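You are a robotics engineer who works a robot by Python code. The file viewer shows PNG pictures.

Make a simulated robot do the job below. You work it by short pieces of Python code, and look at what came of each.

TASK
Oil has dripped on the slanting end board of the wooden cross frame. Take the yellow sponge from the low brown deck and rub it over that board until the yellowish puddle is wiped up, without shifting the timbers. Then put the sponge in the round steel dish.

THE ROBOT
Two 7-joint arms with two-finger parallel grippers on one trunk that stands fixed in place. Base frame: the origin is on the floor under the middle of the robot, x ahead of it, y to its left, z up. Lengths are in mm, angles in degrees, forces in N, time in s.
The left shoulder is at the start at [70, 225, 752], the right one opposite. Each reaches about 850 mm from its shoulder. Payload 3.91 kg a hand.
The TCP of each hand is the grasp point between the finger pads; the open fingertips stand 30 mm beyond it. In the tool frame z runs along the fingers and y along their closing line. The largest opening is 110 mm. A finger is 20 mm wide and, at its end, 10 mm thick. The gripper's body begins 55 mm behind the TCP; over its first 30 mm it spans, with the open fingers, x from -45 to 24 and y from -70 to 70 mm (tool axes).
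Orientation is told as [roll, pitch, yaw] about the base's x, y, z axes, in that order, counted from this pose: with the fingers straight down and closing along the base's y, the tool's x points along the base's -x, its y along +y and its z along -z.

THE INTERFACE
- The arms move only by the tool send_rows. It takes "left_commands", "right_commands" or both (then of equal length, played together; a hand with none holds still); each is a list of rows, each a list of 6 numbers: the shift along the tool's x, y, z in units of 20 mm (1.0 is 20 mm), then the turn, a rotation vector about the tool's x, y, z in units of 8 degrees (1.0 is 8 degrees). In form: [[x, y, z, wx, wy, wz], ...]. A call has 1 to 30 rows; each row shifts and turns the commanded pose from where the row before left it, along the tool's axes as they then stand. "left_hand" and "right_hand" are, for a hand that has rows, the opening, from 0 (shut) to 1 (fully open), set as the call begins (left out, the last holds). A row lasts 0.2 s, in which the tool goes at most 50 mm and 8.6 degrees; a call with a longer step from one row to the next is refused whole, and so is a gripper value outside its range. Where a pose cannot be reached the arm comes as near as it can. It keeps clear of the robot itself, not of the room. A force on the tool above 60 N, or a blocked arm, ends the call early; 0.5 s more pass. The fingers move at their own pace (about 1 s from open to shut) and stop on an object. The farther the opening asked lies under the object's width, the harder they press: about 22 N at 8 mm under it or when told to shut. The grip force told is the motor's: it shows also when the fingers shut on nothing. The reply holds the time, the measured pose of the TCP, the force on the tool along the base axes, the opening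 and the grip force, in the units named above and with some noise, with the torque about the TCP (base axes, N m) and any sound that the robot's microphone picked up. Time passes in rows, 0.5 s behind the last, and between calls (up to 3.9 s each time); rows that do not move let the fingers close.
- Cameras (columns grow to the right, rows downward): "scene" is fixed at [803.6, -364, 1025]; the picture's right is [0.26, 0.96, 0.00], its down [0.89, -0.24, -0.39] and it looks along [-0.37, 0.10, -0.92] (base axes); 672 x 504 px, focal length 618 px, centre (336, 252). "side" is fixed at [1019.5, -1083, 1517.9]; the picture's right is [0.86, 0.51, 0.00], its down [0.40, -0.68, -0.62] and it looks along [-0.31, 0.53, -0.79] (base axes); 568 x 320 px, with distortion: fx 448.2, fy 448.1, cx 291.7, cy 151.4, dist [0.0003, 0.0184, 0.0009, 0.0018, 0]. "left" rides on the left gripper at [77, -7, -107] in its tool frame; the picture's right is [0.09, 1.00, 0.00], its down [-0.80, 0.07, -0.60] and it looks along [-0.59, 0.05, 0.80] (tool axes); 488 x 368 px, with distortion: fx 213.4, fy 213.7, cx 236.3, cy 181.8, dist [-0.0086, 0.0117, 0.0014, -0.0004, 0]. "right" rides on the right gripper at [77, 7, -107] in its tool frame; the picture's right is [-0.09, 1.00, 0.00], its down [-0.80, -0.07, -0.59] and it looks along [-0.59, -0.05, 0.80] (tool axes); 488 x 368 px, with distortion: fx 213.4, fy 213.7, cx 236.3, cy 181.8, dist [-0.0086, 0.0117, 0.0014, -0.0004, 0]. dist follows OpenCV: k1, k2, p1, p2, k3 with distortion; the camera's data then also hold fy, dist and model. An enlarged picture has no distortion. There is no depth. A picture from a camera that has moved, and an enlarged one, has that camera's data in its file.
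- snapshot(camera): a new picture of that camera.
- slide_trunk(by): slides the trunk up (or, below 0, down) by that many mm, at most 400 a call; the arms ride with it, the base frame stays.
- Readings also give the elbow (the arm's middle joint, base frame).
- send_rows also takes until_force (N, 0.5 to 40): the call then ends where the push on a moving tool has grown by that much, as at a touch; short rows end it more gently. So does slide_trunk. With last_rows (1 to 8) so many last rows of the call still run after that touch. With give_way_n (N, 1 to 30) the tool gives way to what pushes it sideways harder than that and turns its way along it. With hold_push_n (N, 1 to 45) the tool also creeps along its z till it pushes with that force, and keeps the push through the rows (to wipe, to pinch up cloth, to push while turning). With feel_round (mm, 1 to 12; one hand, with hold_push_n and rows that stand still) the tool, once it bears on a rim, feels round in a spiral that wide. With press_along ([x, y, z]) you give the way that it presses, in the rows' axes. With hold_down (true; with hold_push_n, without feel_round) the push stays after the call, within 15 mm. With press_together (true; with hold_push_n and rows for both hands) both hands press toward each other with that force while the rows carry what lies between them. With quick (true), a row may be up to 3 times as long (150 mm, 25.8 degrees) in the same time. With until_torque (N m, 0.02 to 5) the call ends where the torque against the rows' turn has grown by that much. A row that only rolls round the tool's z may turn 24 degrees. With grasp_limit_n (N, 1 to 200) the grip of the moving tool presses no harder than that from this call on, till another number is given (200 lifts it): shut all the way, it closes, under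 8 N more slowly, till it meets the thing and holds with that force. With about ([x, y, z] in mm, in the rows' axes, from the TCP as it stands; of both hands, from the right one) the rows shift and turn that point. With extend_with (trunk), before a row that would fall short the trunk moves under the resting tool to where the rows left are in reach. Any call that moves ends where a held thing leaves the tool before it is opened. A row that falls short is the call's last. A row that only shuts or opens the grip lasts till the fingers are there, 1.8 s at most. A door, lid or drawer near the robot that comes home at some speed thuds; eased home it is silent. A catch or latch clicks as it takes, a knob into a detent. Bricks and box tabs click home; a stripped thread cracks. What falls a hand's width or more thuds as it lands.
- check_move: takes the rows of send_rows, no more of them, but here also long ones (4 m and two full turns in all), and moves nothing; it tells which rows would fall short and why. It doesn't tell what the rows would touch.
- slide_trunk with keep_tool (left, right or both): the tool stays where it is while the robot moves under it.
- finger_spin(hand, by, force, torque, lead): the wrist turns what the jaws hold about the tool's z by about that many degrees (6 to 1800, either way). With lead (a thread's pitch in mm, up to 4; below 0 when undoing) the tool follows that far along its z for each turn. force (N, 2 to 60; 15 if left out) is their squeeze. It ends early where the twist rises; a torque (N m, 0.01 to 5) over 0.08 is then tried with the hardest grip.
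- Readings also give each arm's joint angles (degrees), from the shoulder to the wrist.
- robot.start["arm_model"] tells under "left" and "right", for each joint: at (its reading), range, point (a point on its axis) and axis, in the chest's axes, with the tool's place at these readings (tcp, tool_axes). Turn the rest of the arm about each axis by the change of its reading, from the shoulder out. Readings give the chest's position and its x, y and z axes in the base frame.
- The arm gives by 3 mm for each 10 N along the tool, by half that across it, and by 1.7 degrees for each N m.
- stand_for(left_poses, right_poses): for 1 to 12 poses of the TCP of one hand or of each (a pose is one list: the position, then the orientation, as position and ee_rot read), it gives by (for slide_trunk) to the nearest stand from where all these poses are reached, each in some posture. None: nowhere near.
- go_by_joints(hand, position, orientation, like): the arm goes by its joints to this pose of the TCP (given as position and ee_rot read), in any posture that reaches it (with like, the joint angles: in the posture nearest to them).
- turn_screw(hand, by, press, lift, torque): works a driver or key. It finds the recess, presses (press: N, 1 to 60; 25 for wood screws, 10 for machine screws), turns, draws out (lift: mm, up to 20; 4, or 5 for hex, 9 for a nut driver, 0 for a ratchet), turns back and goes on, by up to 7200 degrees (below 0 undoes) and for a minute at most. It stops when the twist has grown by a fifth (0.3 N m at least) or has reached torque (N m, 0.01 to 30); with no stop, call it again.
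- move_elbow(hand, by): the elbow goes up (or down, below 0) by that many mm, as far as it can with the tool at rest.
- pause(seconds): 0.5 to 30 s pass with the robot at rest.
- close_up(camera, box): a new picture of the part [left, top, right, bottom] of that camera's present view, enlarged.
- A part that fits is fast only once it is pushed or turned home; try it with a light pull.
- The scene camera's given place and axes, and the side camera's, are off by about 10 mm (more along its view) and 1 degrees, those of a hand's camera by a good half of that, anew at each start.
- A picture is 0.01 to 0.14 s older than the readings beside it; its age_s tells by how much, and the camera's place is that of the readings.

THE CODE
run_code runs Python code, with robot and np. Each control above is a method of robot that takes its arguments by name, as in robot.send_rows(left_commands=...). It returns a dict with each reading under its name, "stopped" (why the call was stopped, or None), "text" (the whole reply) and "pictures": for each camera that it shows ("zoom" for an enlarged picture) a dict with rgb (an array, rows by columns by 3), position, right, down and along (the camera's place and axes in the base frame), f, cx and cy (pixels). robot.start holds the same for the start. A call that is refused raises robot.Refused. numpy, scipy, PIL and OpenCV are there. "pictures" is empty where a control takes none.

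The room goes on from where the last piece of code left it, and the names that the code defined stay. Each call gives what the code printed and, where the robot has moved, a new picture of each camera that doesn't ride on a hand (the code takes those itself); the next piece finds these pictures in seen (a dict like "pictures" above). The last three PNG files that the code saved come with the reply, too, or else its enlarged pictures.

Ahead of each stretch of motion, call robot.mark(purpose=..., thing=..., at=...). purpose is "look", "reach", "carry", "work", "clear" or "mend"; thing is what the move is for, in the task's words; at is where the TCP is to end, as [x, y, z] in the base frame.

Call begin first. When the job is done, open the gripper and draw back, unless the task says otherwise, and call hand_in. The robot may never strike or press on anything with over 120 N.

Request:
begin()

```text
The code runs in /workdir/runs/start0.
clock: 0.0
left_position: [373.7, -21.3, 391.9]
left_ee_rot: [0.1, 0.2, 0.0]
left_force: [0.3, -0.7, 1.1]
left_moment: [0.0, 0.02, 0.02]
left_width: 110.2
left_grip_force: 0.0
left_joint angles: [5.7, -2.9, -40.2, 107.6, 3.5, -113.7, 37.1]
left_elbow: [111.5, 195.8, 457.0]
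right_position: [286.9, -338.5, 358.8]
right_ee_rot: [-0.1, 0.0, 0.0]
right_force: [0.2, 0.2, -0.1]
right_moment: [0.01, 0.01, 0.0]
right_width: 109.8
right_grip_force: 0.0
right_joint angles: [-17.6, 72.0, -2.4, 125.6, -83.3, -26.2, 121.6]
right_elbow: [63.4, -510.1, 656.2]
trunk travel left (down, up): [-247.0, 693.0]
chest position: [1.3, -1.2, 750.5]
chest axes: [[1.0, 0.0, -0.0023], [0.0, 1.0, 0.0019], [0.0023, -0.0019, 1.0]]
at 0 s; pictures: scene, side
```

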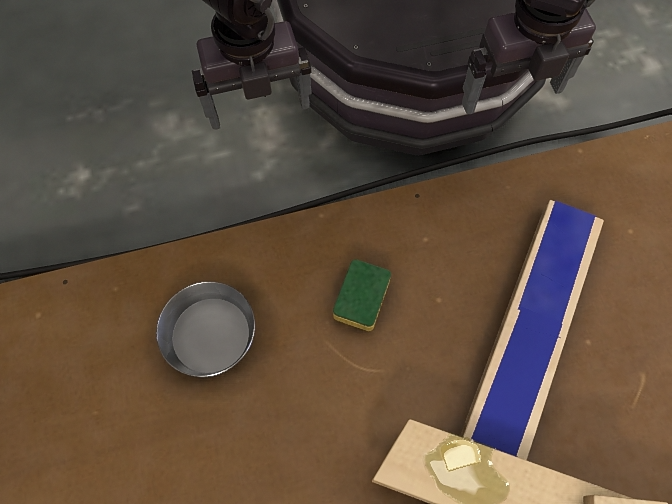

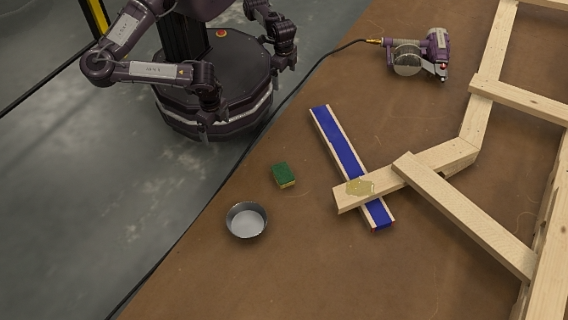

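```python
print(robot.start.keys())
for k,v in robot.start['pictures'].items():
    print(k,{a:b for a,b in v.items() if a!='rgb'})
print(robot.start['arm_model'])
z1=robot.close_up(camera='side',box=[310,130,440,240])
z2=robot.close_up(camera='scene',box=[360,384,560,504])
z3=robot.close_up(camera='side',box=[210,145,320,250])
print(z1['text'])
print({a:b for a,b in z1['pictures']['zoom'].items() if a!='rgb'})
```

```text
dict_keys(['stopped', 'text', 'clock', 'left_position', 'left_ee_rot', 'left_force', 'left_moment', 'left_width', 'left_grip_force', 'left_joint angles', 'left_elbow', 'right_position', 'right_ee_rot', 'right_force', 'right_moment', 'right_width', 'right_grip_force', 'right_joint angles', 'right_elbow', 'trunk travel left (down, up)', 'chest position', 'chest axes', 'pictures', 'arm_model'])
scene {'position': array([ 803.6, -364. , 1025. ]), 'right': array([0.2625, 0.9649, 0.    ]), 'down': array([ 0.8892, -0.2419, -0.3883]), 'along': array([-0.3746,  0.1019, -0.9216]), 'f': 618.2, 'cx': 336.0, 'cy': 252.0, 'age_s': 0.111}
right {'position': array([ 210.1, -329.9,  466.5]), 'right': array([0.0872, 0.9962, 0.001 ]), 'down': array([ 0.8011, -0.0707,  0.5944]), 'along': array([ 0.5922, -0.051 , -0.8041]), 'f': 213.4, 'cx': 236.3, 'cy': 181.8, 'fy': 213.7, 'dist': array([-0.0086,  0.0117,  0.0014, -0.0004,  0.    ]), 'model': 'radial', 'age_s': 0.032}
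left {'position': array([297.3, -27.8, 500.3]), 'right': array([-0.0887,  0.996 ,  0.0014]), 'down': array([0.8017, 0.0705, 0.5936]), 'along': array([ 0.5912,  0.0538, -0.8047]), 'f': 213.4, 'cx': 236.3, 'cy': 181.8, 'fy': 213.7, 'dist': array([-0.0086,  0.0117,  0.0014, -0.0004,  0.    ]), 'model': 'radial', 'age_s': 0.04}
side {'position': array([ 1019.5, -1083. ,  1517.9]), 'right': array([0.8628, 0.5055, 0.    ]), 'down': array([ 0.3978, -0.679 , -0.6171]), 'along': array([-0.3119,  0.5324, -0.7869]), 'f': 448.2, 'cx': 291.7, 'cy': 151.4, 'fy': 448.1, 'dist': array([0.0003, 0.0184, 0.0009, 0.0018, 0.    ]), 'model': 'radial', 'age_s': 0.075}
{'left': {'at': [5.66, -2.94, -40.17, 107.58, 3.48, -113.74, 37.05], 'range': [[-66.0, 170.0], [-23.0, 147.0], [-147.0, 147.0], [2.0, 144.0], [-84.0, 84.0], [-115.0, 115.0], [-172.0, 172.0]], 'point': [[68.2, 156.4, 0.1], [68.2, 226.4, -0.1], [77.3, 221.6, -89.5], [113.6, 197.6, -295.9], [317.1, 22.3, -198.4], [371.8, -19.0, -167.9], [372.0, -19.1, -222.9]], 'axis': [[0.0, -1.0, 0.0019], [0.9949, 0.0002, 0.101], [-0.1008, 0.0532, 0.9935], [-0.6457, -0.7632, -0.0247], [-0.3247, 0.2452, 0.9135], [-0.6026, -0.7981, 0.0], [-0.0037, 0.0028, 1.0]], 'slides': [False, False, False, False, False, False, False], 'tcp': [372.5, -19.5, -357.9], 'tool_axes': [[-1.0, 0.0, -0.0037], [0.0, 1.0, -0.0028], [0.0037, -0.0028, -1.0]]}, 'right': {'at': [-17.6, 71.97, -2.43, 125.63, -83.28, -26.15, 121.61], 'range': [[-66.0, 170.0], [-23.0, 147.0], [-147.0, 147.0], [2.0, 144.0], [-84.0, 84.0], [-115.0, 115.0], [-172.0, 172.0]], 'point': [[68.2, -153.6, 0.6], [68.2, -223.6, 0.8], [59.9, -309.2, -25.6], [59.2, -508.8, -94.0], [302.0, -363.2, -132.4], [285.0, -335.3, -199.9], [285.2, -335.6, -254.9]], 'axis': [[0.0, -1.0, 0.0019], [-0.9539, 0.0006, 0.3001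], [-0.0929, -0.9514, -0.2935], [0.3256, -0.3076, 0.8941], [0.4727, -0.766, -0.4357], [0.8514, 0.5246, 0.0013], [0.0041, -0.0041, -1.0]], 'slides': [False, False, False, False, False, False, False], 'tcp': [285.7, -336.1, -389.9], 'tool_axes': [[-1.0, -0.0006, -0.0041], [-0.0006, 1.0, -0.0041], [0.0041, -0.0041, -1.0]]}}
2.90 times; it has an f, cx and cy of its own
{'position': array([ 1019.5, -1083. ,  1517.9]), 'right': array([0.8628, 0.5055, 0.    ]), 'down': array([ 0.3978, -0.679 , -0.6171]), 'along': array([-0.3119,  0.5324, -0.7869]), 'f': 1299.9, 'cx': 42.8, 'cy': 62.1, 'age_s': 0.075}
at 0 s; pictures: 002_zoom.png, 003_zoom.png, 004_zoom.png
```

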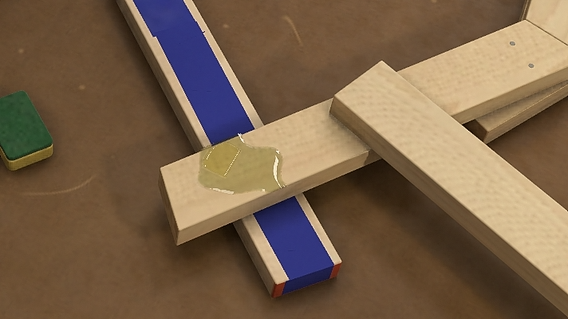

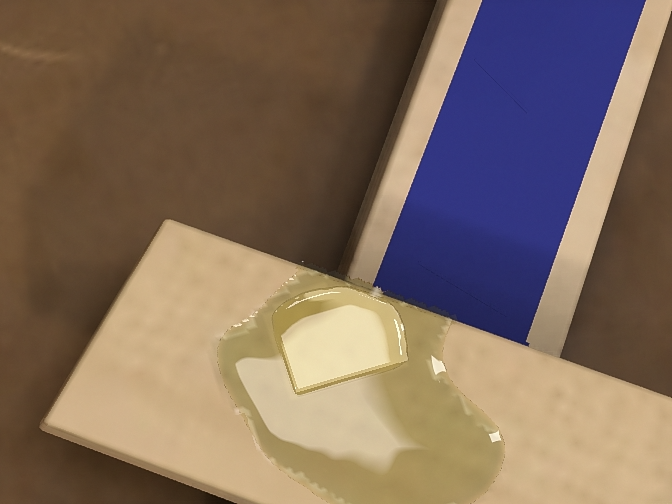

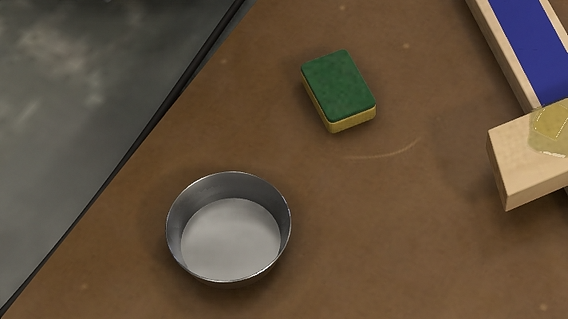

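```python
from PIL import Image
import cv2
def save(p,name,s=1):
    im=Image.fromarray(p['rgb'])
    if s!=1: im=im.resize((int(im.width*s),int(im.height*s)),Image.LANCZOS)
    im.save(name)
L0=robot.snapshot(camera='left')['pictures']['left']
R0=robot.snapshot(camera='right')['pictures']['right']
save(L0,'L0.png',2);save(R0,'R0.png',2)
save(robot.start['pictures']['side'],'S0.png',2)
```

```text
at 0 s; pictures: L0.png, R0.png, S0.png
```

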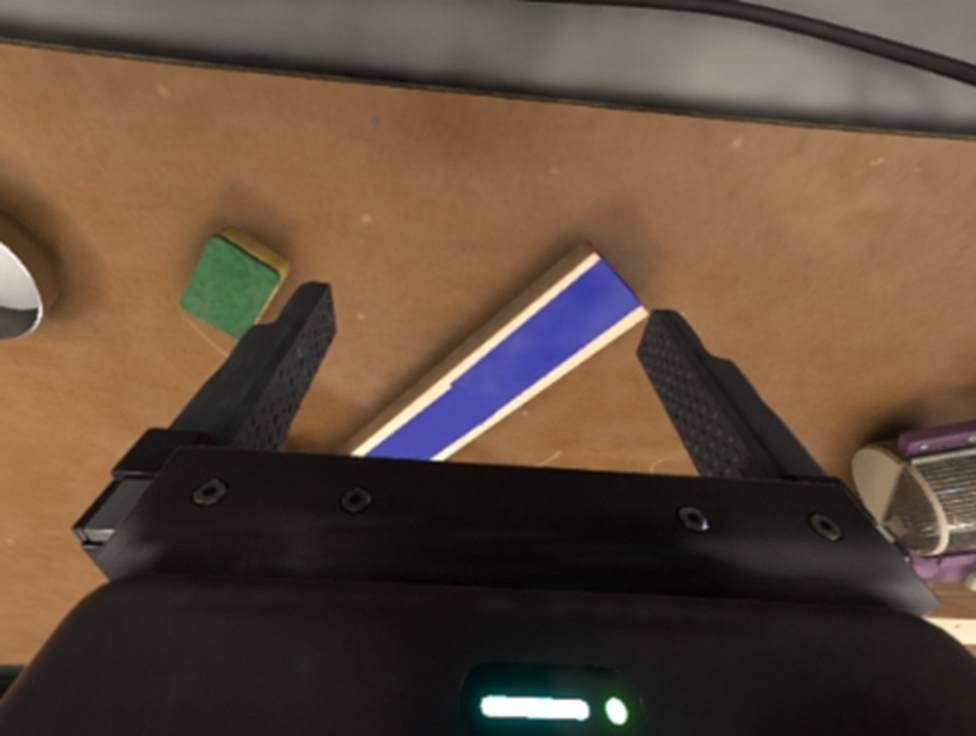

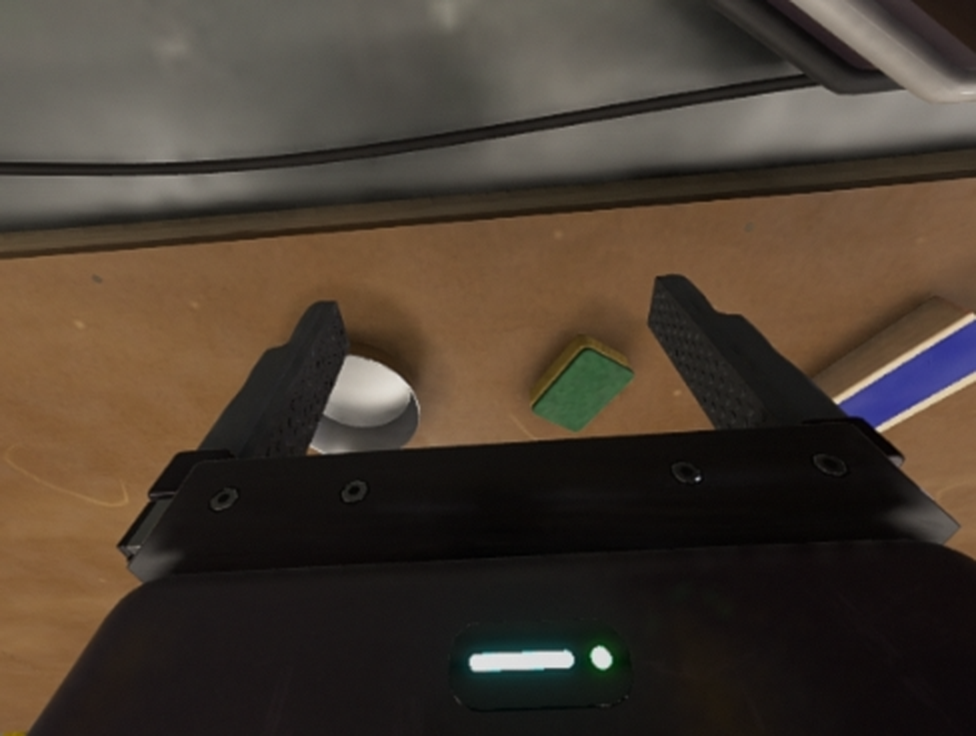

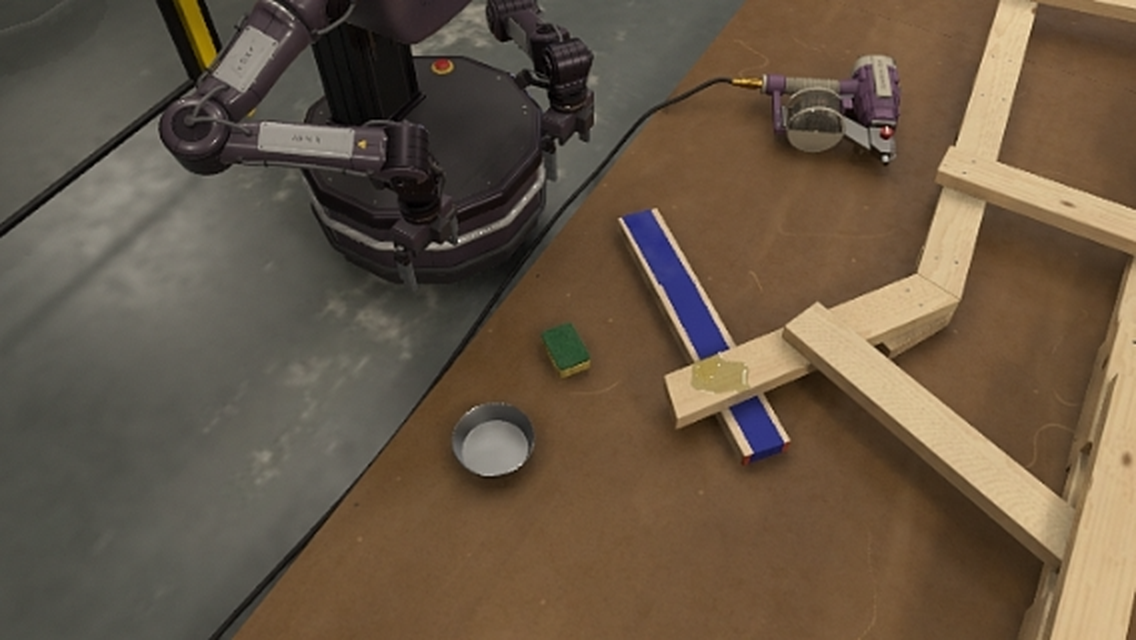

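```python
def zoom(cam,box):
    return robot.close_up(camera=cam,box=box)['pictures']['zoom']
Zs=zoom('scene',[306,253,418,337])
Zd=zoom('side',[236,148,331,202])
Zr=zoom('right',[250,160,332,222])
Zl=zoom('left',[76,110,158,172])
save(Zs,'a.png');
def cat(ps):
    h=max(p['rgb'].shape[0] for p in ps)
    return np.concatenate([np.pad(p['rgb'],((0,h-p['rgb'].shape[0]),(0,0),(0,0))) for p in ps],1)
save(Zd,'b.png');Image.fromarray(cat([Zr,Zl])).save('c.png')
for z in (Zs,Zd,Zr,Zl): print(z['rgb'].shape,z['f'],z['cx'],z['cy'])
```

```text
(504, 672, 3) 3709.3 180.0 -6.0
(319, 568, 3) 2646.8 332.5 19.9
(372, 488, 3) 1266.2 -81.2 132.0
(372, 488, 3) 1270.0 954.2 429.6
at 0 s; pictures: a.png, b.png, c.png
```

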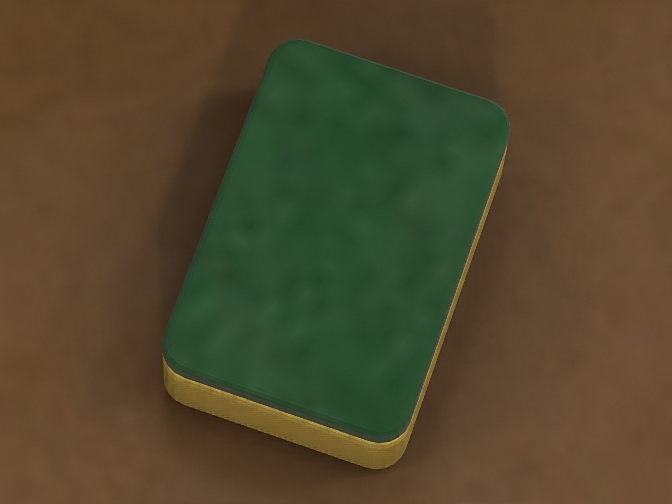

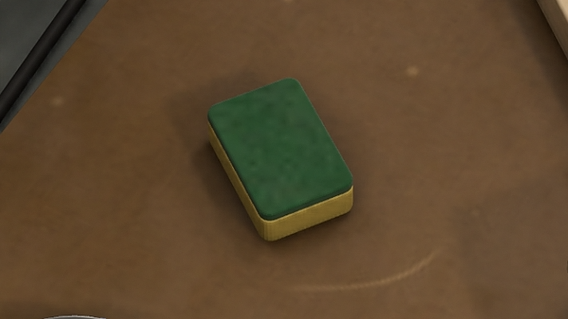

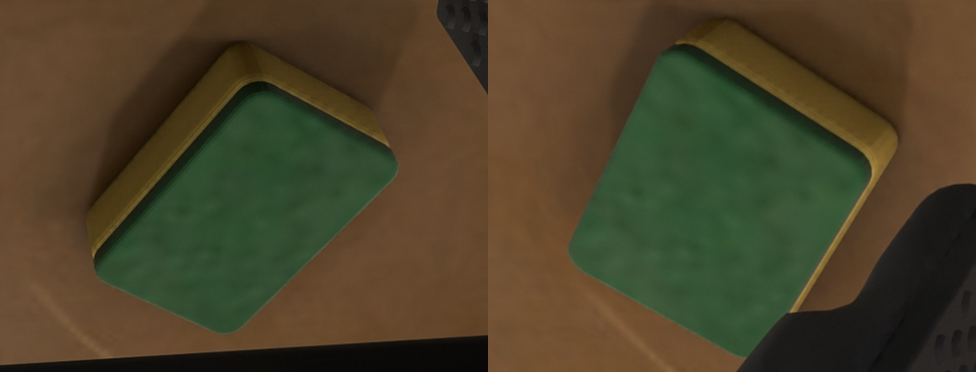

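```python
def ray(p,u,v):
    if 'dist' in p:
        K=np.array([[p['f'],0,p['cx']],[0,p['fy'],p['cy']],[0,0,1]])
        x,y=cv2.undistortPoints(np.array([[[u,v]]],float),K,np.array(p['dist'])).ravel()
    else:
        x=(u-p['cx'])/p['f'];y=(v-p['cy'])/p['f']
    d=p['along']+x*p['right']+y*p['down']
    return np.array(p['position'],float),d/np.linalg.norm(d)
def tri(obs):
    A=np.zeros((3,3));b=np.zeros(3);rs=[]
    for p,u,v in obs:
        o,d=ray(p,u,v);M=np.eye(3)-np.outer(d,d);A+=M;b+=M@o;rs.append((o,M))
    X=np.linalg.solve(A,b)
    return X.round(1),[round(float(np.linalg.norm(M@(X-o))),1) for o,M in rs]
def onz(p,u,v,z):
    o,d=ray(p,u,v);return o+d*(z-o[2])/d[2]
def proj(p,X):
    q=np.array(X,float)-p['position'];z=q@p['along'];x=q@p['right']/z;y=q@p['down']/z
    if 'dist' in p:
        k1,k2,p1,p2,k3=p['dist'];r2=x*x+y*y;s=1+k1*r2+k2*r2*r2
        x,y=x*s+2*p1*x*y+p2*(r2+2*x*x),y*s+p1*(r2+2*y*y)+2*p2*x*y
    return np.array([p['cx']+p['f']*x,p['cy']+p.get('fy',p['f'])*y]).T
sp={'A':[(279,31),(205,106),(254,86),(182,44)],'B':[(517,107),(295,75),(404,163),(387,169)],'C':[(401,440),(356,184),(231,340),(260,367)],'D':[(158,355),(263,219),(90,272),(74,259)]}
cams=[Zs,Zd,Zr,Zl]
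SP={}
for k,v in sp.items():
    SP[k]=tri([(c,*uv) for c,uv in zip(cams,v)])[0]
    print(k,tri([(c,*uv) for c,uv in zip(cams,v)]),tri([(c,*uv) for c,uv in list(zip(cams,v))[2:]]),tri([(c,*uv) for c,uv in list(zip(cams,v))[:2]]))
for a,b in ['AB','BC','CD','DA']: 
    d=SP[b]-SP[a];print(a,b,np.linalg.norm(d),np.degrees(np.arctan2(d[1],d[0])))
Bs=zoom('scene',[360,270,672,504]);save(Bs,'a.png',1.5)
Bd=zoom('side',[322,152,432,214]);save(Bd,'b.png',2)
Bd2=zoom('side',[385,120,495,182]);save(Bd2,'c.png',2)
```

```text
A (array([ 446.6, -244.2,  130.5]), [9.7, 12.7, 2.4, 1.9]) (array([ 447.9, -242.5,  131.4]), [0.2, 0.2]) (array([ 440.4, -241.5,  117.9]), [10.8, 10.8])
B (array([ 483. , -191.3,  129.5]), [9.9, 12.5, 2.4, 1.5]) (array([ 483.9, -189.8,  130.6]), [0.6, 0.6]) (array([ 476.3, -186.6,  113.6]), [10.7, 10.7])
C (array([ 561.1, -246.2,  131.8]), [10.1, 12.5, 3.1, 1.1]) (array([ 559.9, -244. ,  135. ]), [0.0, 0.0]) (array([ 556.5, -243.4,  118.1]), [10.8, 10.8])
D (array([ 523.7, -298.3,  130. ]), [9.6, 12.6, 3.3, 1.5]) (array([ 523.2, -295.7,  133. ]), [0.2, 0.2]) (array([ 518.4, -296.3,  116.7]), [10.6, 10.6])
A B 64.22125816269872 55.46849988029696
B C 95.49298403547772 -35.10510706181883
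C D 64.15925498320567 -125.67268662922562
D A 94.188481249036 144.94319378628697
at 0 s; pictures: a.png, b.png, c.png
```

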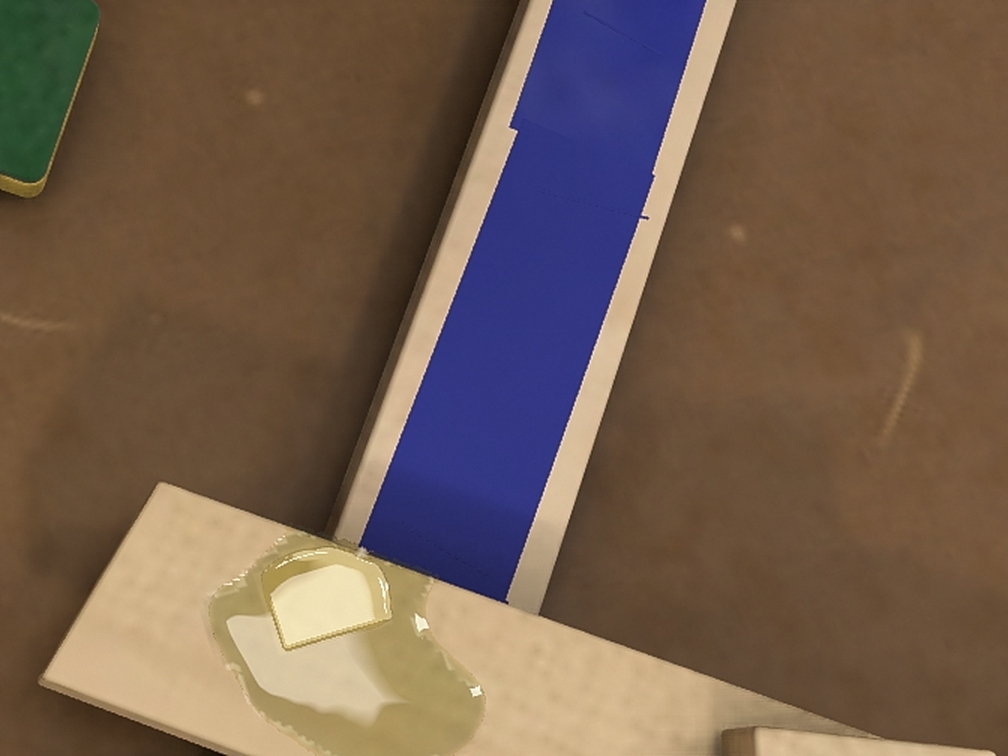

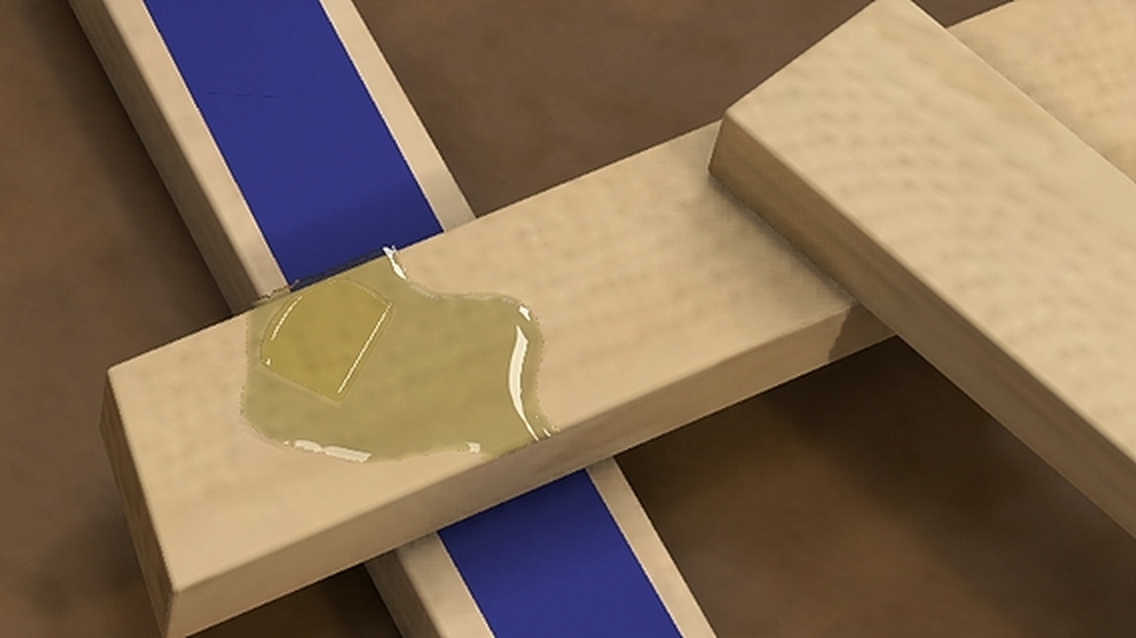

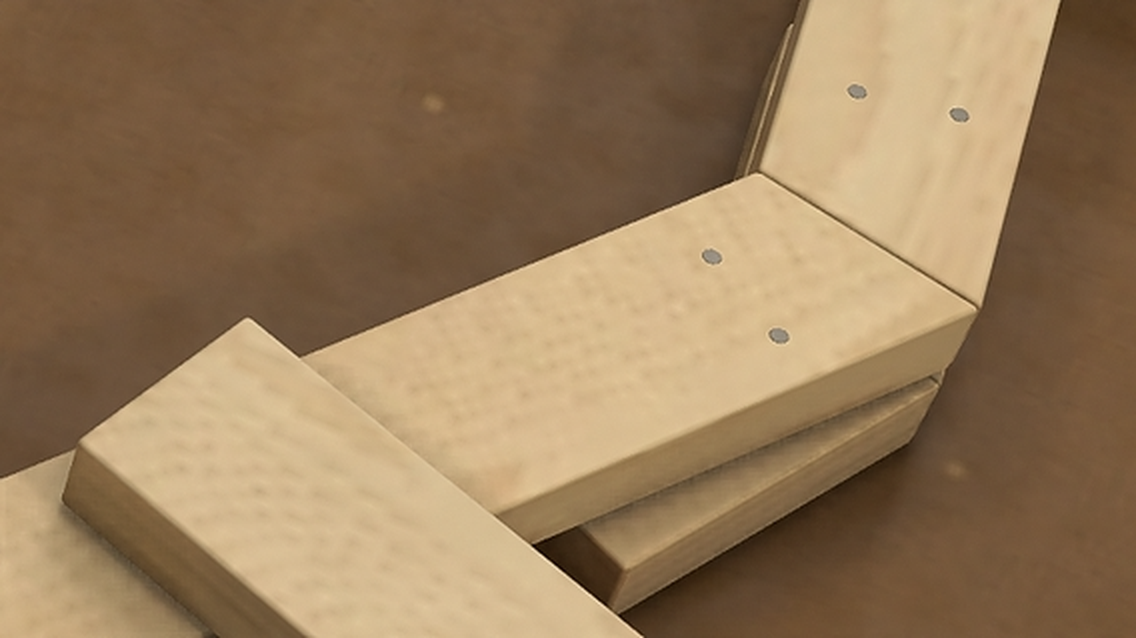

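```python
Es=zoom('scene',[400,160,640,340]);save(Es,'a.png',1.5)
Ed=zoom('side',[240,90,382,170]);save(Ed,'b.png',2)
El=zoom('left',[170,45,340,173]);Er=zoom('right',[325,100,488,223])
Image.fromarray(cat([El,Er])).resize((1464,int(1.5*El['rgb'].shape[0]))).save('c.png')
print(El['rgb'].shape,Er['rgb'].shape)
```

```text
(372, 488, 3) (372, 488, 3)
at 0 s; pictures: a.png, b.png, c.png
```

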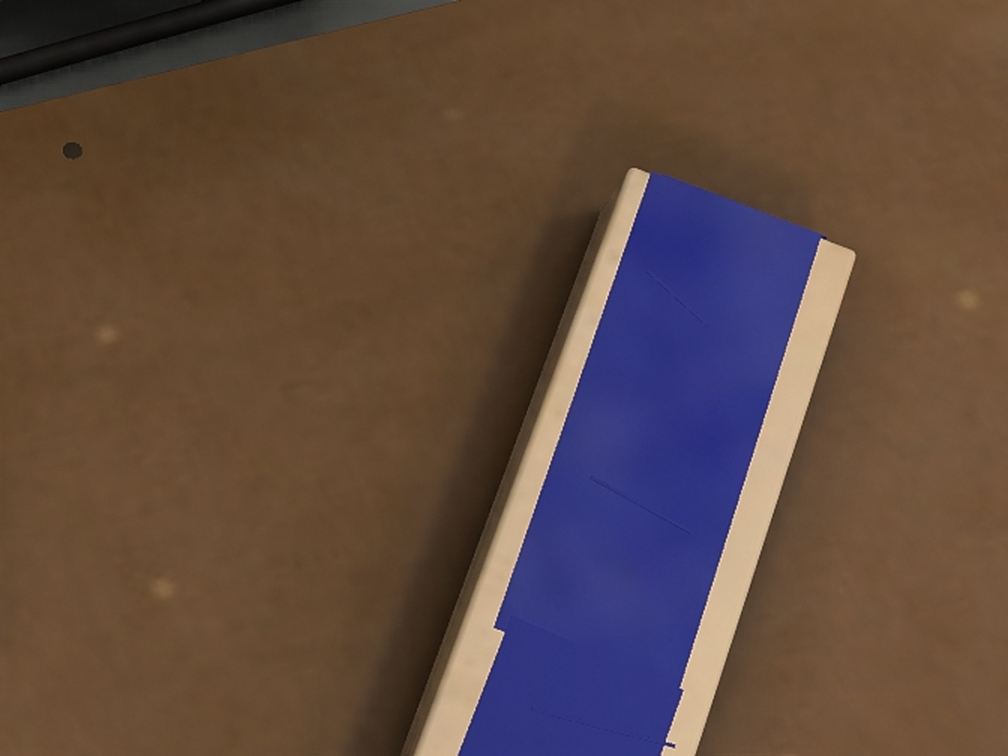

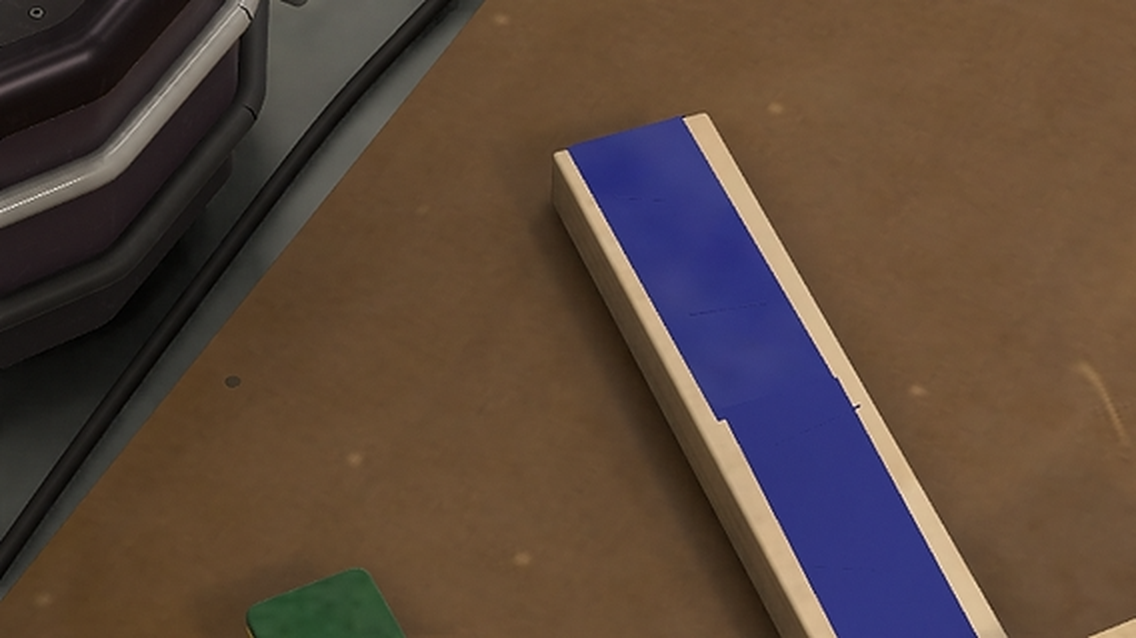

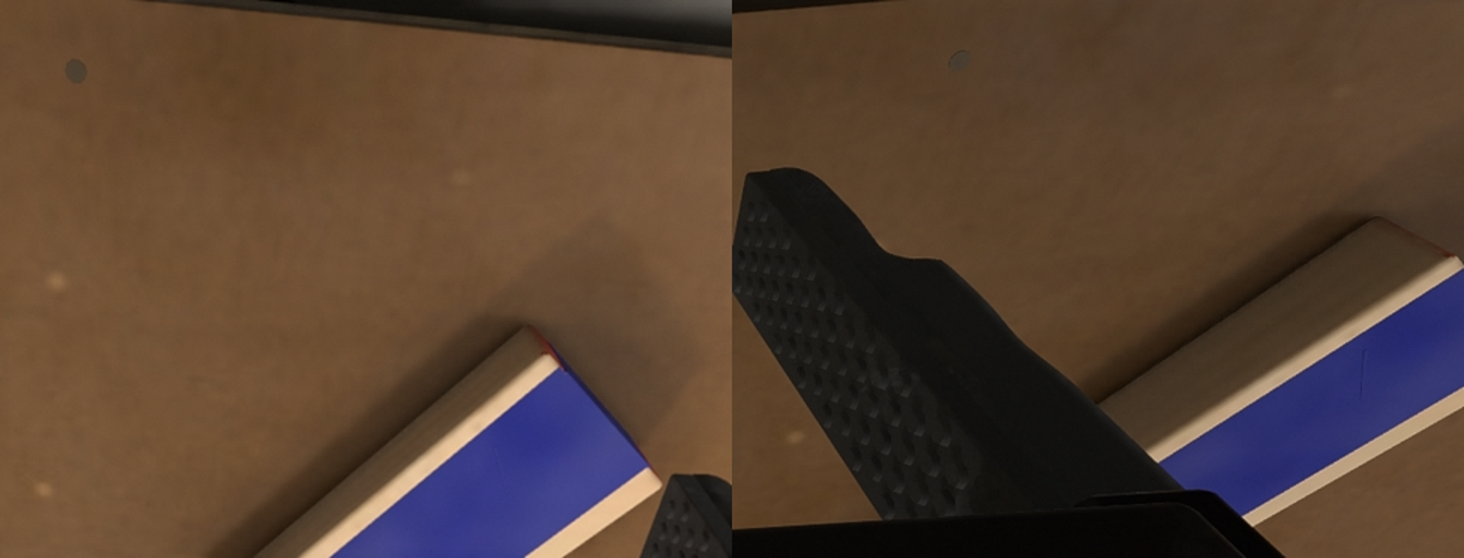

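```python
Ds=zoom('scene',[30,230,270,410]);save(Ds,'a.png',1.5)
Dd=zoom('side',[160,190,302,270]);save(Dd,'b.png',2)
Dr=zoom('right',[20,100,230,258]);save(Dr,'c.png',2)
```

```text
at 0 s; pictures: a.png, b.png, c.png
```

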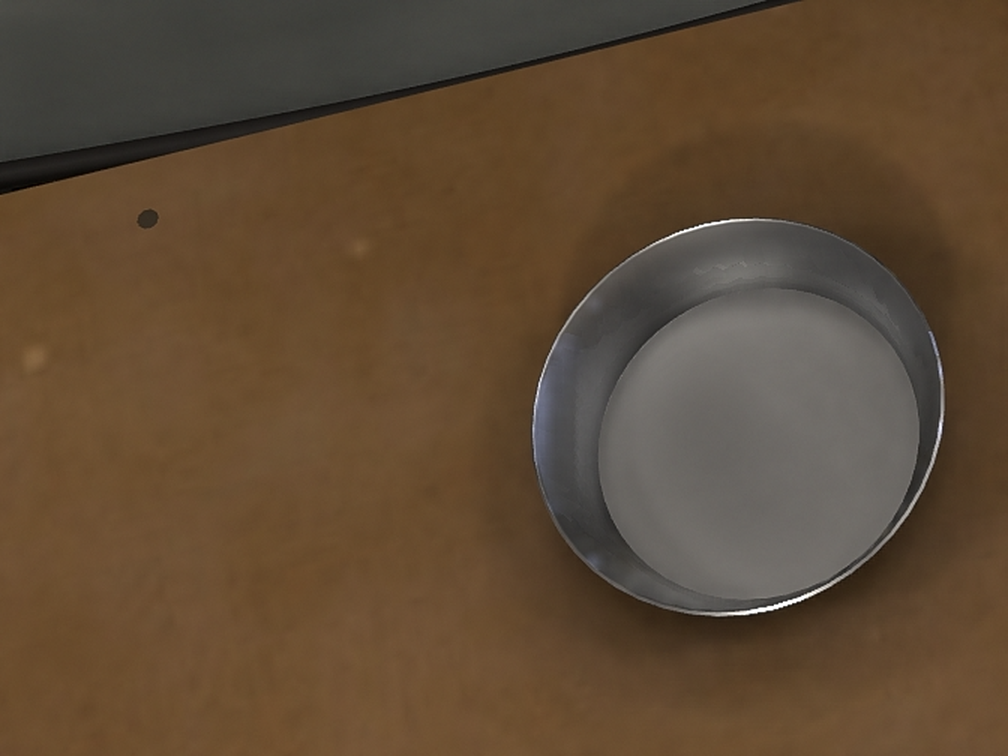

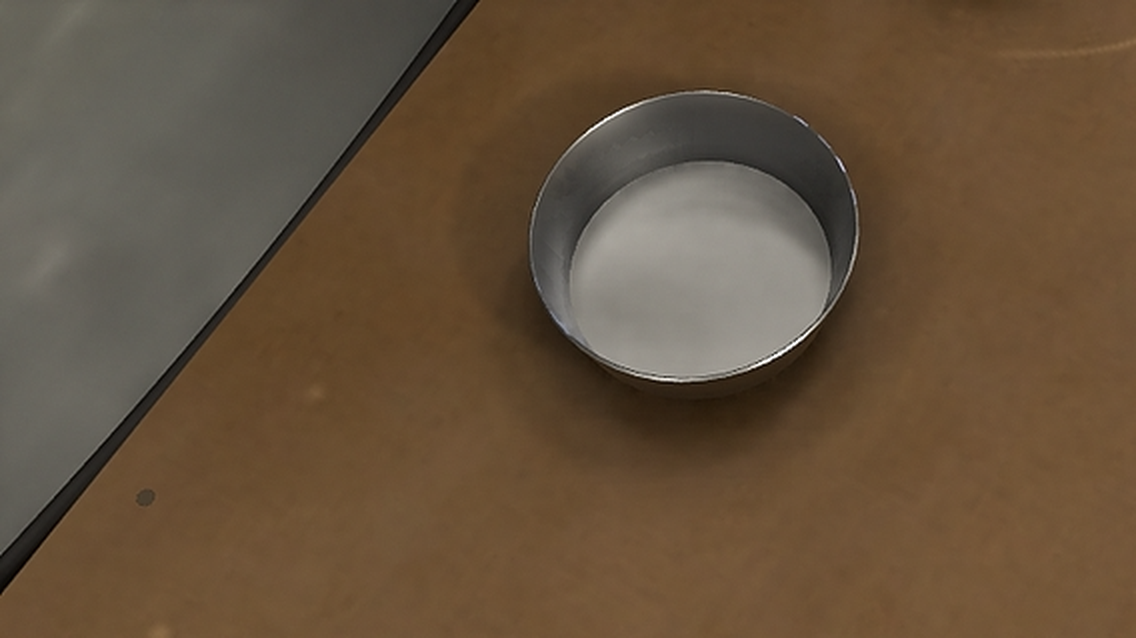

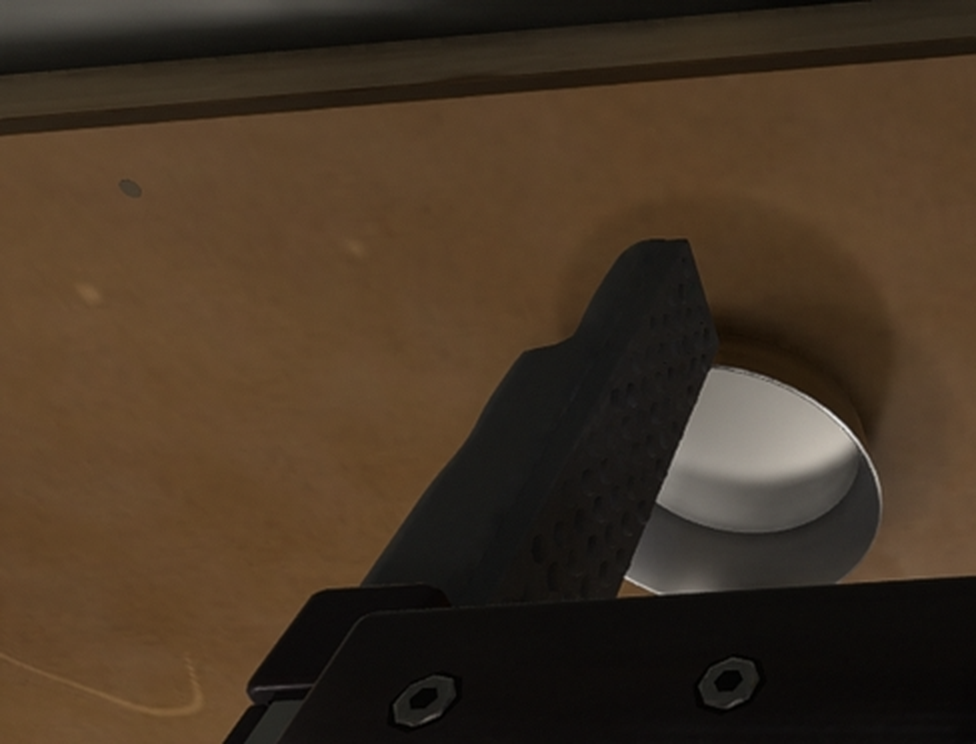

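```python
Gs=zoom('scene',[180,30,340,150]);Gs2=zoom('scene',[450,20,610,140])
Image.fromarray(cat([Gs,Gs2])).save('a.png')
Gd=zoom('side',[165,50,345,152]);save(Gd,'b.png',2)
```

```text
at 0 s; pictures: a.png, b.png
```

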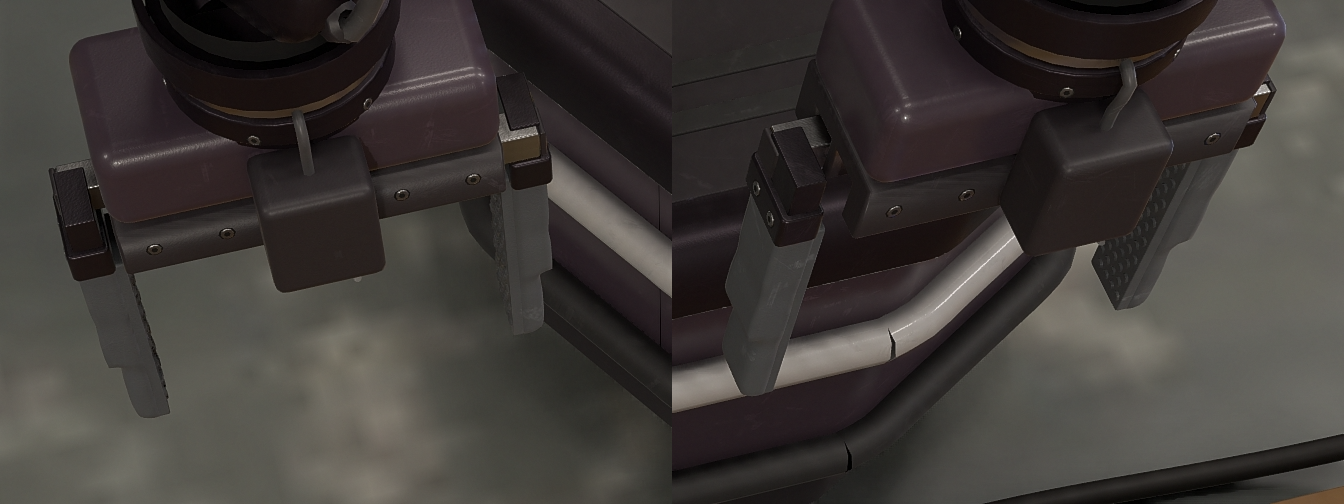

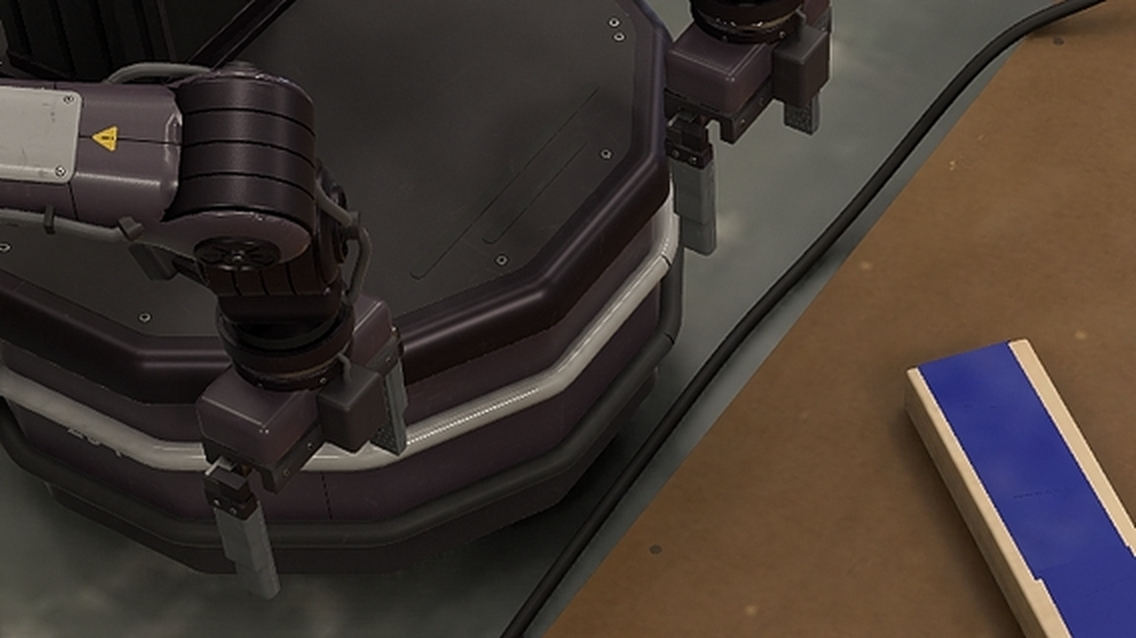

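```python
from scipy.optimize import least_squares
from scipy.spatial.transform import Rotation as Rot
obs=[] # (name, camkey, pic, u, v)
def add(n,ck,p,u,v,s=1): obs.append((n,ck,p,u/s,v/s))
for k,v in sp.items():
    for ck,c,uv in zip('sdrl',cams,v): add('sp'+k,ck,c,*uv)
add('dk1','s',Es,72,150.5,1.5);add('dk1','d',Ed,233,381.5,2);add('dk1','l',El,76,71,1.5);add('dk1','r',Er,960-732,61,1.5)
add('dk2','s',Es,106.5,334,1.5);add('dk2','d',Ed,354.5,459,2);add('dk2','l',El,56.5,282,1.5)
add('dk3','s',Es,162,588,1.5);add('dk3','d',Ed,522,559,2);add('dk3','l',El,44,489,1.5);add('dk3','r',Er,795-732,437,1.5)
add('dk4','s',Es,967,299,1.5);add('dk4','d',Ed,776,107,2)
add('dk5','s',Ds,147.5,218.5,1.5);add('dk5','d',Dd,145.5,497.5,2);add('dk5','r',Dr,130,188,2)
add('dk6','s',Ds,359,247,1.5);add('dk6','d',Dd,316,392,2);add('dk6','r',Dr,353,248,2)
add('dk7','s',Ds,35,357,1.5);add('dk7','d',Dd,158,632,2);add('dk7','r',Dr,89,294,2)
add('dk8','s',Bs,738,234,1.5);add('dk8','d',Ed,917,390,2);add('dk8','l',L0,526,413,2)
add('bl1','s',Es,651,173,1.5);add('bl1','d',Ed,568,149,2);add('bl1','l',El,560,367,1.5)
add('bl2','s',Es,821,238,1.5);add('bl2','d',Ed,683,117,2);add('bl2','l',El,648,467,1.5)
add('bl3','s',Es,494,628,1.5);add('bl3','d',Ed,718,421,2);add('bl3','l',L0,450,384,2)
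add('bl4','s',Es,675,746,1.5);add('bl4','d',Ed,860,406,2)
add('bd1','s',Bs,160,482,1.5);add('bd1','d',Bd,108,370,2)
add('bd2','s',Bs,39,680,1.5);add('bd2','d',Bd,175,593,2)
add('pd1','s',Bs,286,650,1.5);add('pd1','d',Bd,338,402,2)
add('pd2','s',Bs,391,617,1.5);add('pd2','d',Bd,393,303,2)
# finger tips: inner, +x corner
known={}
rp=np.array(robot.start['right_position']);lp=np.array(robot.start['left_position'])
known['f1']=rp+[10,-55,-30];known['f2']=rp+[10,55,-30];known['f3']=lp+[10,-55,-30];known['f4']=lp+[10,55,-30]
add('f1','s',Gs,169,413);add('f2','s',Gs,513,334);add('f3','s',Gs2,773-672,391);add('f4','s',Gs2,1117-672,309)
add('f2','d',Gd,399,456,2);add('f4','d',Gd,811,135,2)
names=sorted({o[0] for o in obs}-set(known))
def corr(p,c):
    q=dict(p);R=Rot.from_rotvec(np.radians(c[3:])).as_matrix()
    q['position']=p['position']+c[:3]
    for k in('right','down','along'):q[k]=R@p[k]
    return q
X0=np.array([tri([(o[2],o[3],o[4]) for o in obs if o[0]==n])[0] for n in names])
basef={'s':618,'d':448,'r':213,'l':213}
def res(x):
    C=dict(zip('sdrl',x[:24].reshape(4,6)));P=dict(zip(names,x[24:].reshape(-1,3)));P.update(known)
    r=[]
    for n,ck,p,u,v in obs:
        q=corr(p,C[ck]);e=(proj(q,P[n])-[u,v])/p['f']*np.linalg.norm(P[n]-q['position'])
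        r+=list(e/(2.0 if n[0]=='f' or p is L0 else 1.2 if n[:2]=='sp' else 0.6))
    for ck in 'sdrl':
        s=1 if ck in 'sd' else .55
        r+=list(C[ck][:3]/(8*s))+list(C[ck][3:]/(0.7*s))
    for g in('dk','sp','bl'):
        zs=np.array([P[n][2] for n in names if n[:2]==g]);r+=list((zs-zs.mean())/0.3)
    return np.array(r)
sol=least_squares(res,np.r_[np.zeros(24),X0.ravel()])
C=dict(zip('sdrl',sol.x[:24].reshape(4,6)));P=dict(zip(names,sol.x[24:].reshape(-1,3)))
np.set_printoptions(precision=2,suppress=True)
print(sol.cost,len(sol.fun),np.abs(sol.fun).max());print(C)
for n in names:print(n,P[n])
```

```text
16.687823237359588 172 1.6303814887940493
{'s': array([-7.68, -2.55, -7.75, -0.22,  0.45,  0.08]), 'd': array([-0.2 ,  2.28,  1.09, -0.16, -0.22, -0.23]), 'r': array([-0.58, -7.12, -3.38, -0.04,  0.2 ,  0.18]), 'l': array([ 0.62, -7.17, -5.84, -0.14,  0.11, -0.25])}
bd1 [ 704.63 -245.47  173.65]
bd2 [ 765.11 -315.39  176.58]
bl1 [436.44  90.05 134.94]
bl2 [478.76 141.06 134.96]
bl3 [590.44 -35.52 134.96]
bl4 [647.3    9.01 134.95]
dk1 [ 350.73 -110.17   98.39]
dk2 [ 431.06 -122.46   98.39]
dk3 [ 534.92 -135.17   98.3 ]
dk4 [505.09 205.72  98.38]
dk5 [ 350.45 -697.3    98.19]
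dk6 [ 383.33 -621.28   98.37]
dk7 [ 394.62 -742.83   98.53]
dk8 [658.72  62.15  98.37]
pd1 [ 779.71 -217.15  173.71]
pd2 [ 779.27 -173.43  178.54]
spA [ 444.35 -249.15  129.65]
spB [ 480.38 -196.95  129.55]
spC [ 557.93 -251.43  129.71]
spD [ 520.52 -303.05  129.58]
at 0 s; pictures: none, as the robot has not moved
```

```python
Fr1=zoom('right',[130,130,212,192]);Fr2=zoom('right',[295,120,377,182])
Fl1=zoom('left',[120,125,202,187]);Fl2=zoom('left',[290,135,372,197])
Image.fromarray(cat([Fr1,Fr2])).point(lambda v:int(255*(v/255)**0.6)).save('a.png')
Image.fromarray(cat([Fl1,Fl2])).point(lambda v:int(255*(v/255)**0.6)).save('b.png')
for n,ck,p,u,v in obs:
    if n[0]=='f': print(n,ck,(u,v),proj(p,known[n]),proj(corr(p,C[ck]),known[n]))
```

```text
f1 s (169.0, 413.0) [149.1 389.9] [172.86 412.41]
f2 s (513.0, 334.0) [484.08 314.85] [510.69 335.94]
f3 s (101.0, 391.0) [ 66.   370.66] [101.71 390.34]
f4 s (445.0, 309.0) [399.13 293.61] [438.96 311.63]
f2 d (199.5, 228.0) [205.51 232.09] [198.73 228.39]
f4 d (405.5, 67.5) [411.99  72.46] [405.16  68.04]
at 0 s; pictures: a.png, b.png
```

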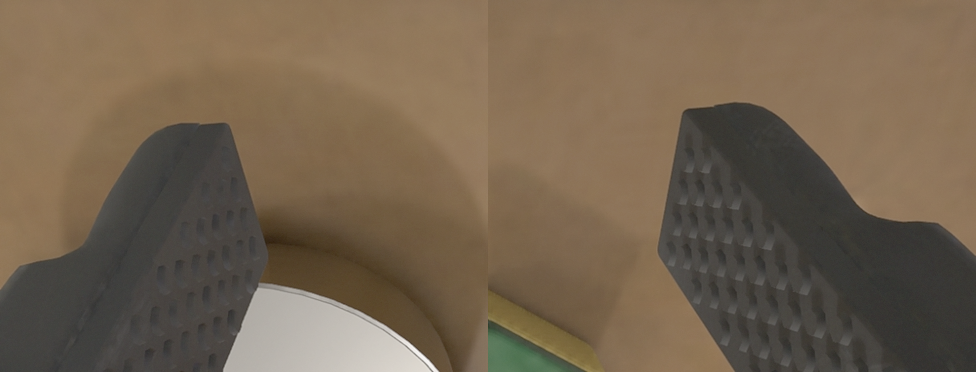

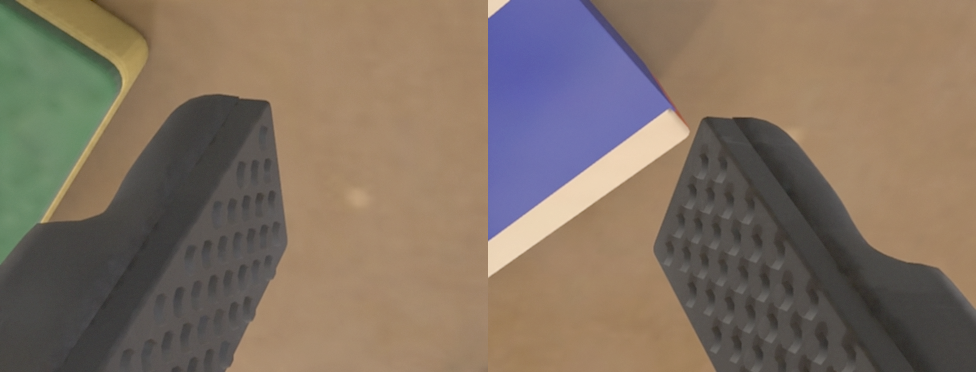

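```python
R0m=np.diag([-1.,1,-1])
def Rof(rot): return Rot.from_euler('xyz',rot,degrees=True).as_matrix()@R0m
Rr=Rof(robot.start['right_ee_rot']);Rl=Rof(robot.start['left_ee_rot'])
for n,ck,p,pp,RR,t,uv in [('fr1','r',Fr1,rp,Rr,[10,-55,30],(230,123)),('fr2','r',Fr1,rp,Rr,[-10,-55,30],(268,255)),('fr3','r',Fr2,rp,Rr,[10,55,30],(683-488,109)),('fr4','r',Fr2,rp,Rr,[-10,55,30],(657-488,252)),
  ('fl1','l',Fl1,lp,Rl,[10,-55,30],(270,100)),('fl2','l',Fl1,lp,Rl,[-10,-55,30],(288,245)),('fl3','l',Fl2,lp,Rl,[10,55,30],(703-488,117)),('fl4','l',Fl2,lp,Rl,[-10,55,30],(653-488,250))]:
    known[n]=pp+RR@np.array(t,float);add(n,ck,p,*uv);print(n,uv,proj(p,known[n]),proj(corr(p,C[ck]),known[n]))
def res(x):
    C=dict(zip('sdrl',x[:24].reshape(4,6)));P=dict(zip(names,x[24:].reshape(-1,3)));P.update(known)
    r=[]
    for n,ck,p,u,v in obs:
        q=corr(p,C[ck]);e=(proj(q,P[n])-[u,v])/p['f']*np.linalg.norm(P[n]-q['position'])
        r+=list(e/(0.7 if n[:2] in('fr','fl') else 2.0 if n[0]=='f' or p is L0 else 1.2 if n[:2]=='sp' else 0.6))
    for ck in 'sdrl':
        s=1 if ck in 'sd' else .55
        r+=list(C[ck][:3]/(8*s))+list(C[ck][3:]/(0.7*s))
    for g in('dk','sp','bl'):
        zs=np.array([P[n][2] for n in names if n[:2]==g]);r+=list((zs-zs.mean())/0.3)
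    return np.array(r)
sol=least_squares(res,sol.x)
C=dict(zip('sdrl',sol.x[:24].reshape(4,6)));P=dict(zip(names,sol.x[24:].reshape(-1,3)))
print(sol.cost,len(sol.fun),np.abs(sol.fun).max());print(C)
for n in names:print(n,P[n])
```

```text
fr1 (230, 123) [155.35 113.71] [206.14 129.84]
fr2 (268, 255) [202.88 250.63] [250.15 268.22]
fr3 (195, 109) [95.02 98.83] [164.52 117.19]
fr4 (169, 252) [ 75.98 245.68] [139.6  265.39]
fl1 (270, 100) [226.28  61.66] [280.63  87.43]
fl2 (288, 245) [246.79 209.09] [298.2  237.29]
fl3 (215, 117) [135.63  78.04] [217.04 102.51]
fl4 (165, 250) [ 89.5  214.67] [164.24 241.72]
22.948214007271133 188 2.5213023451142274
{'s': array([-7.77, -2.21, -7.17, -0.25,  0.36,  0.16]), 'd': array([ 1.49,  1.61,  2.4 , -0.17, -0.26, -0.15]), 'r': array([  1.02, -11.09,  -2.96,   0.22,   0.44,   0.39]), 'l': array([-0.3 , -6.17, -7.56, -0.31, -0.05, -0.23])}
bd1 [ 705.49 -245.45  172.26]
bd2 [ 766.2  -315.42  175.29]
bl1 [436.46  90.04 133.4 ]
bl2 [478.77 141.14 133.42]
bl3 [590.85 -35.36 133.42]
bl4 [647.72   9.37 133.41]
dk1 [ 350.97 -110.5    96.87]
dk2 [ 431.45 -122.75   96.89]
dk3 [ 535.54 -135.43   96.84]
dk4 [505.12 205.95  96.89]
dk5 [ 351.63 -698.69   96.75]
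dk6 [ 384.35 -622.61   96.93]
dk7 [ 395.91 -744.06   96.99]
dk8 [659.16  62.53  96.89]
pd1 [ 780.67 -216.95  172.34]
pd2 [ 780.16 -173.12  177.11]
spA [ 445.   -249.86  128.28]
spB [ 481.01 -197.48  128.18]
spC [ 558.73 -252.    128.36]
spD [ 521.32 -303.81  128.23]
at 0 s; pictures: none, as the robot has not moved
```

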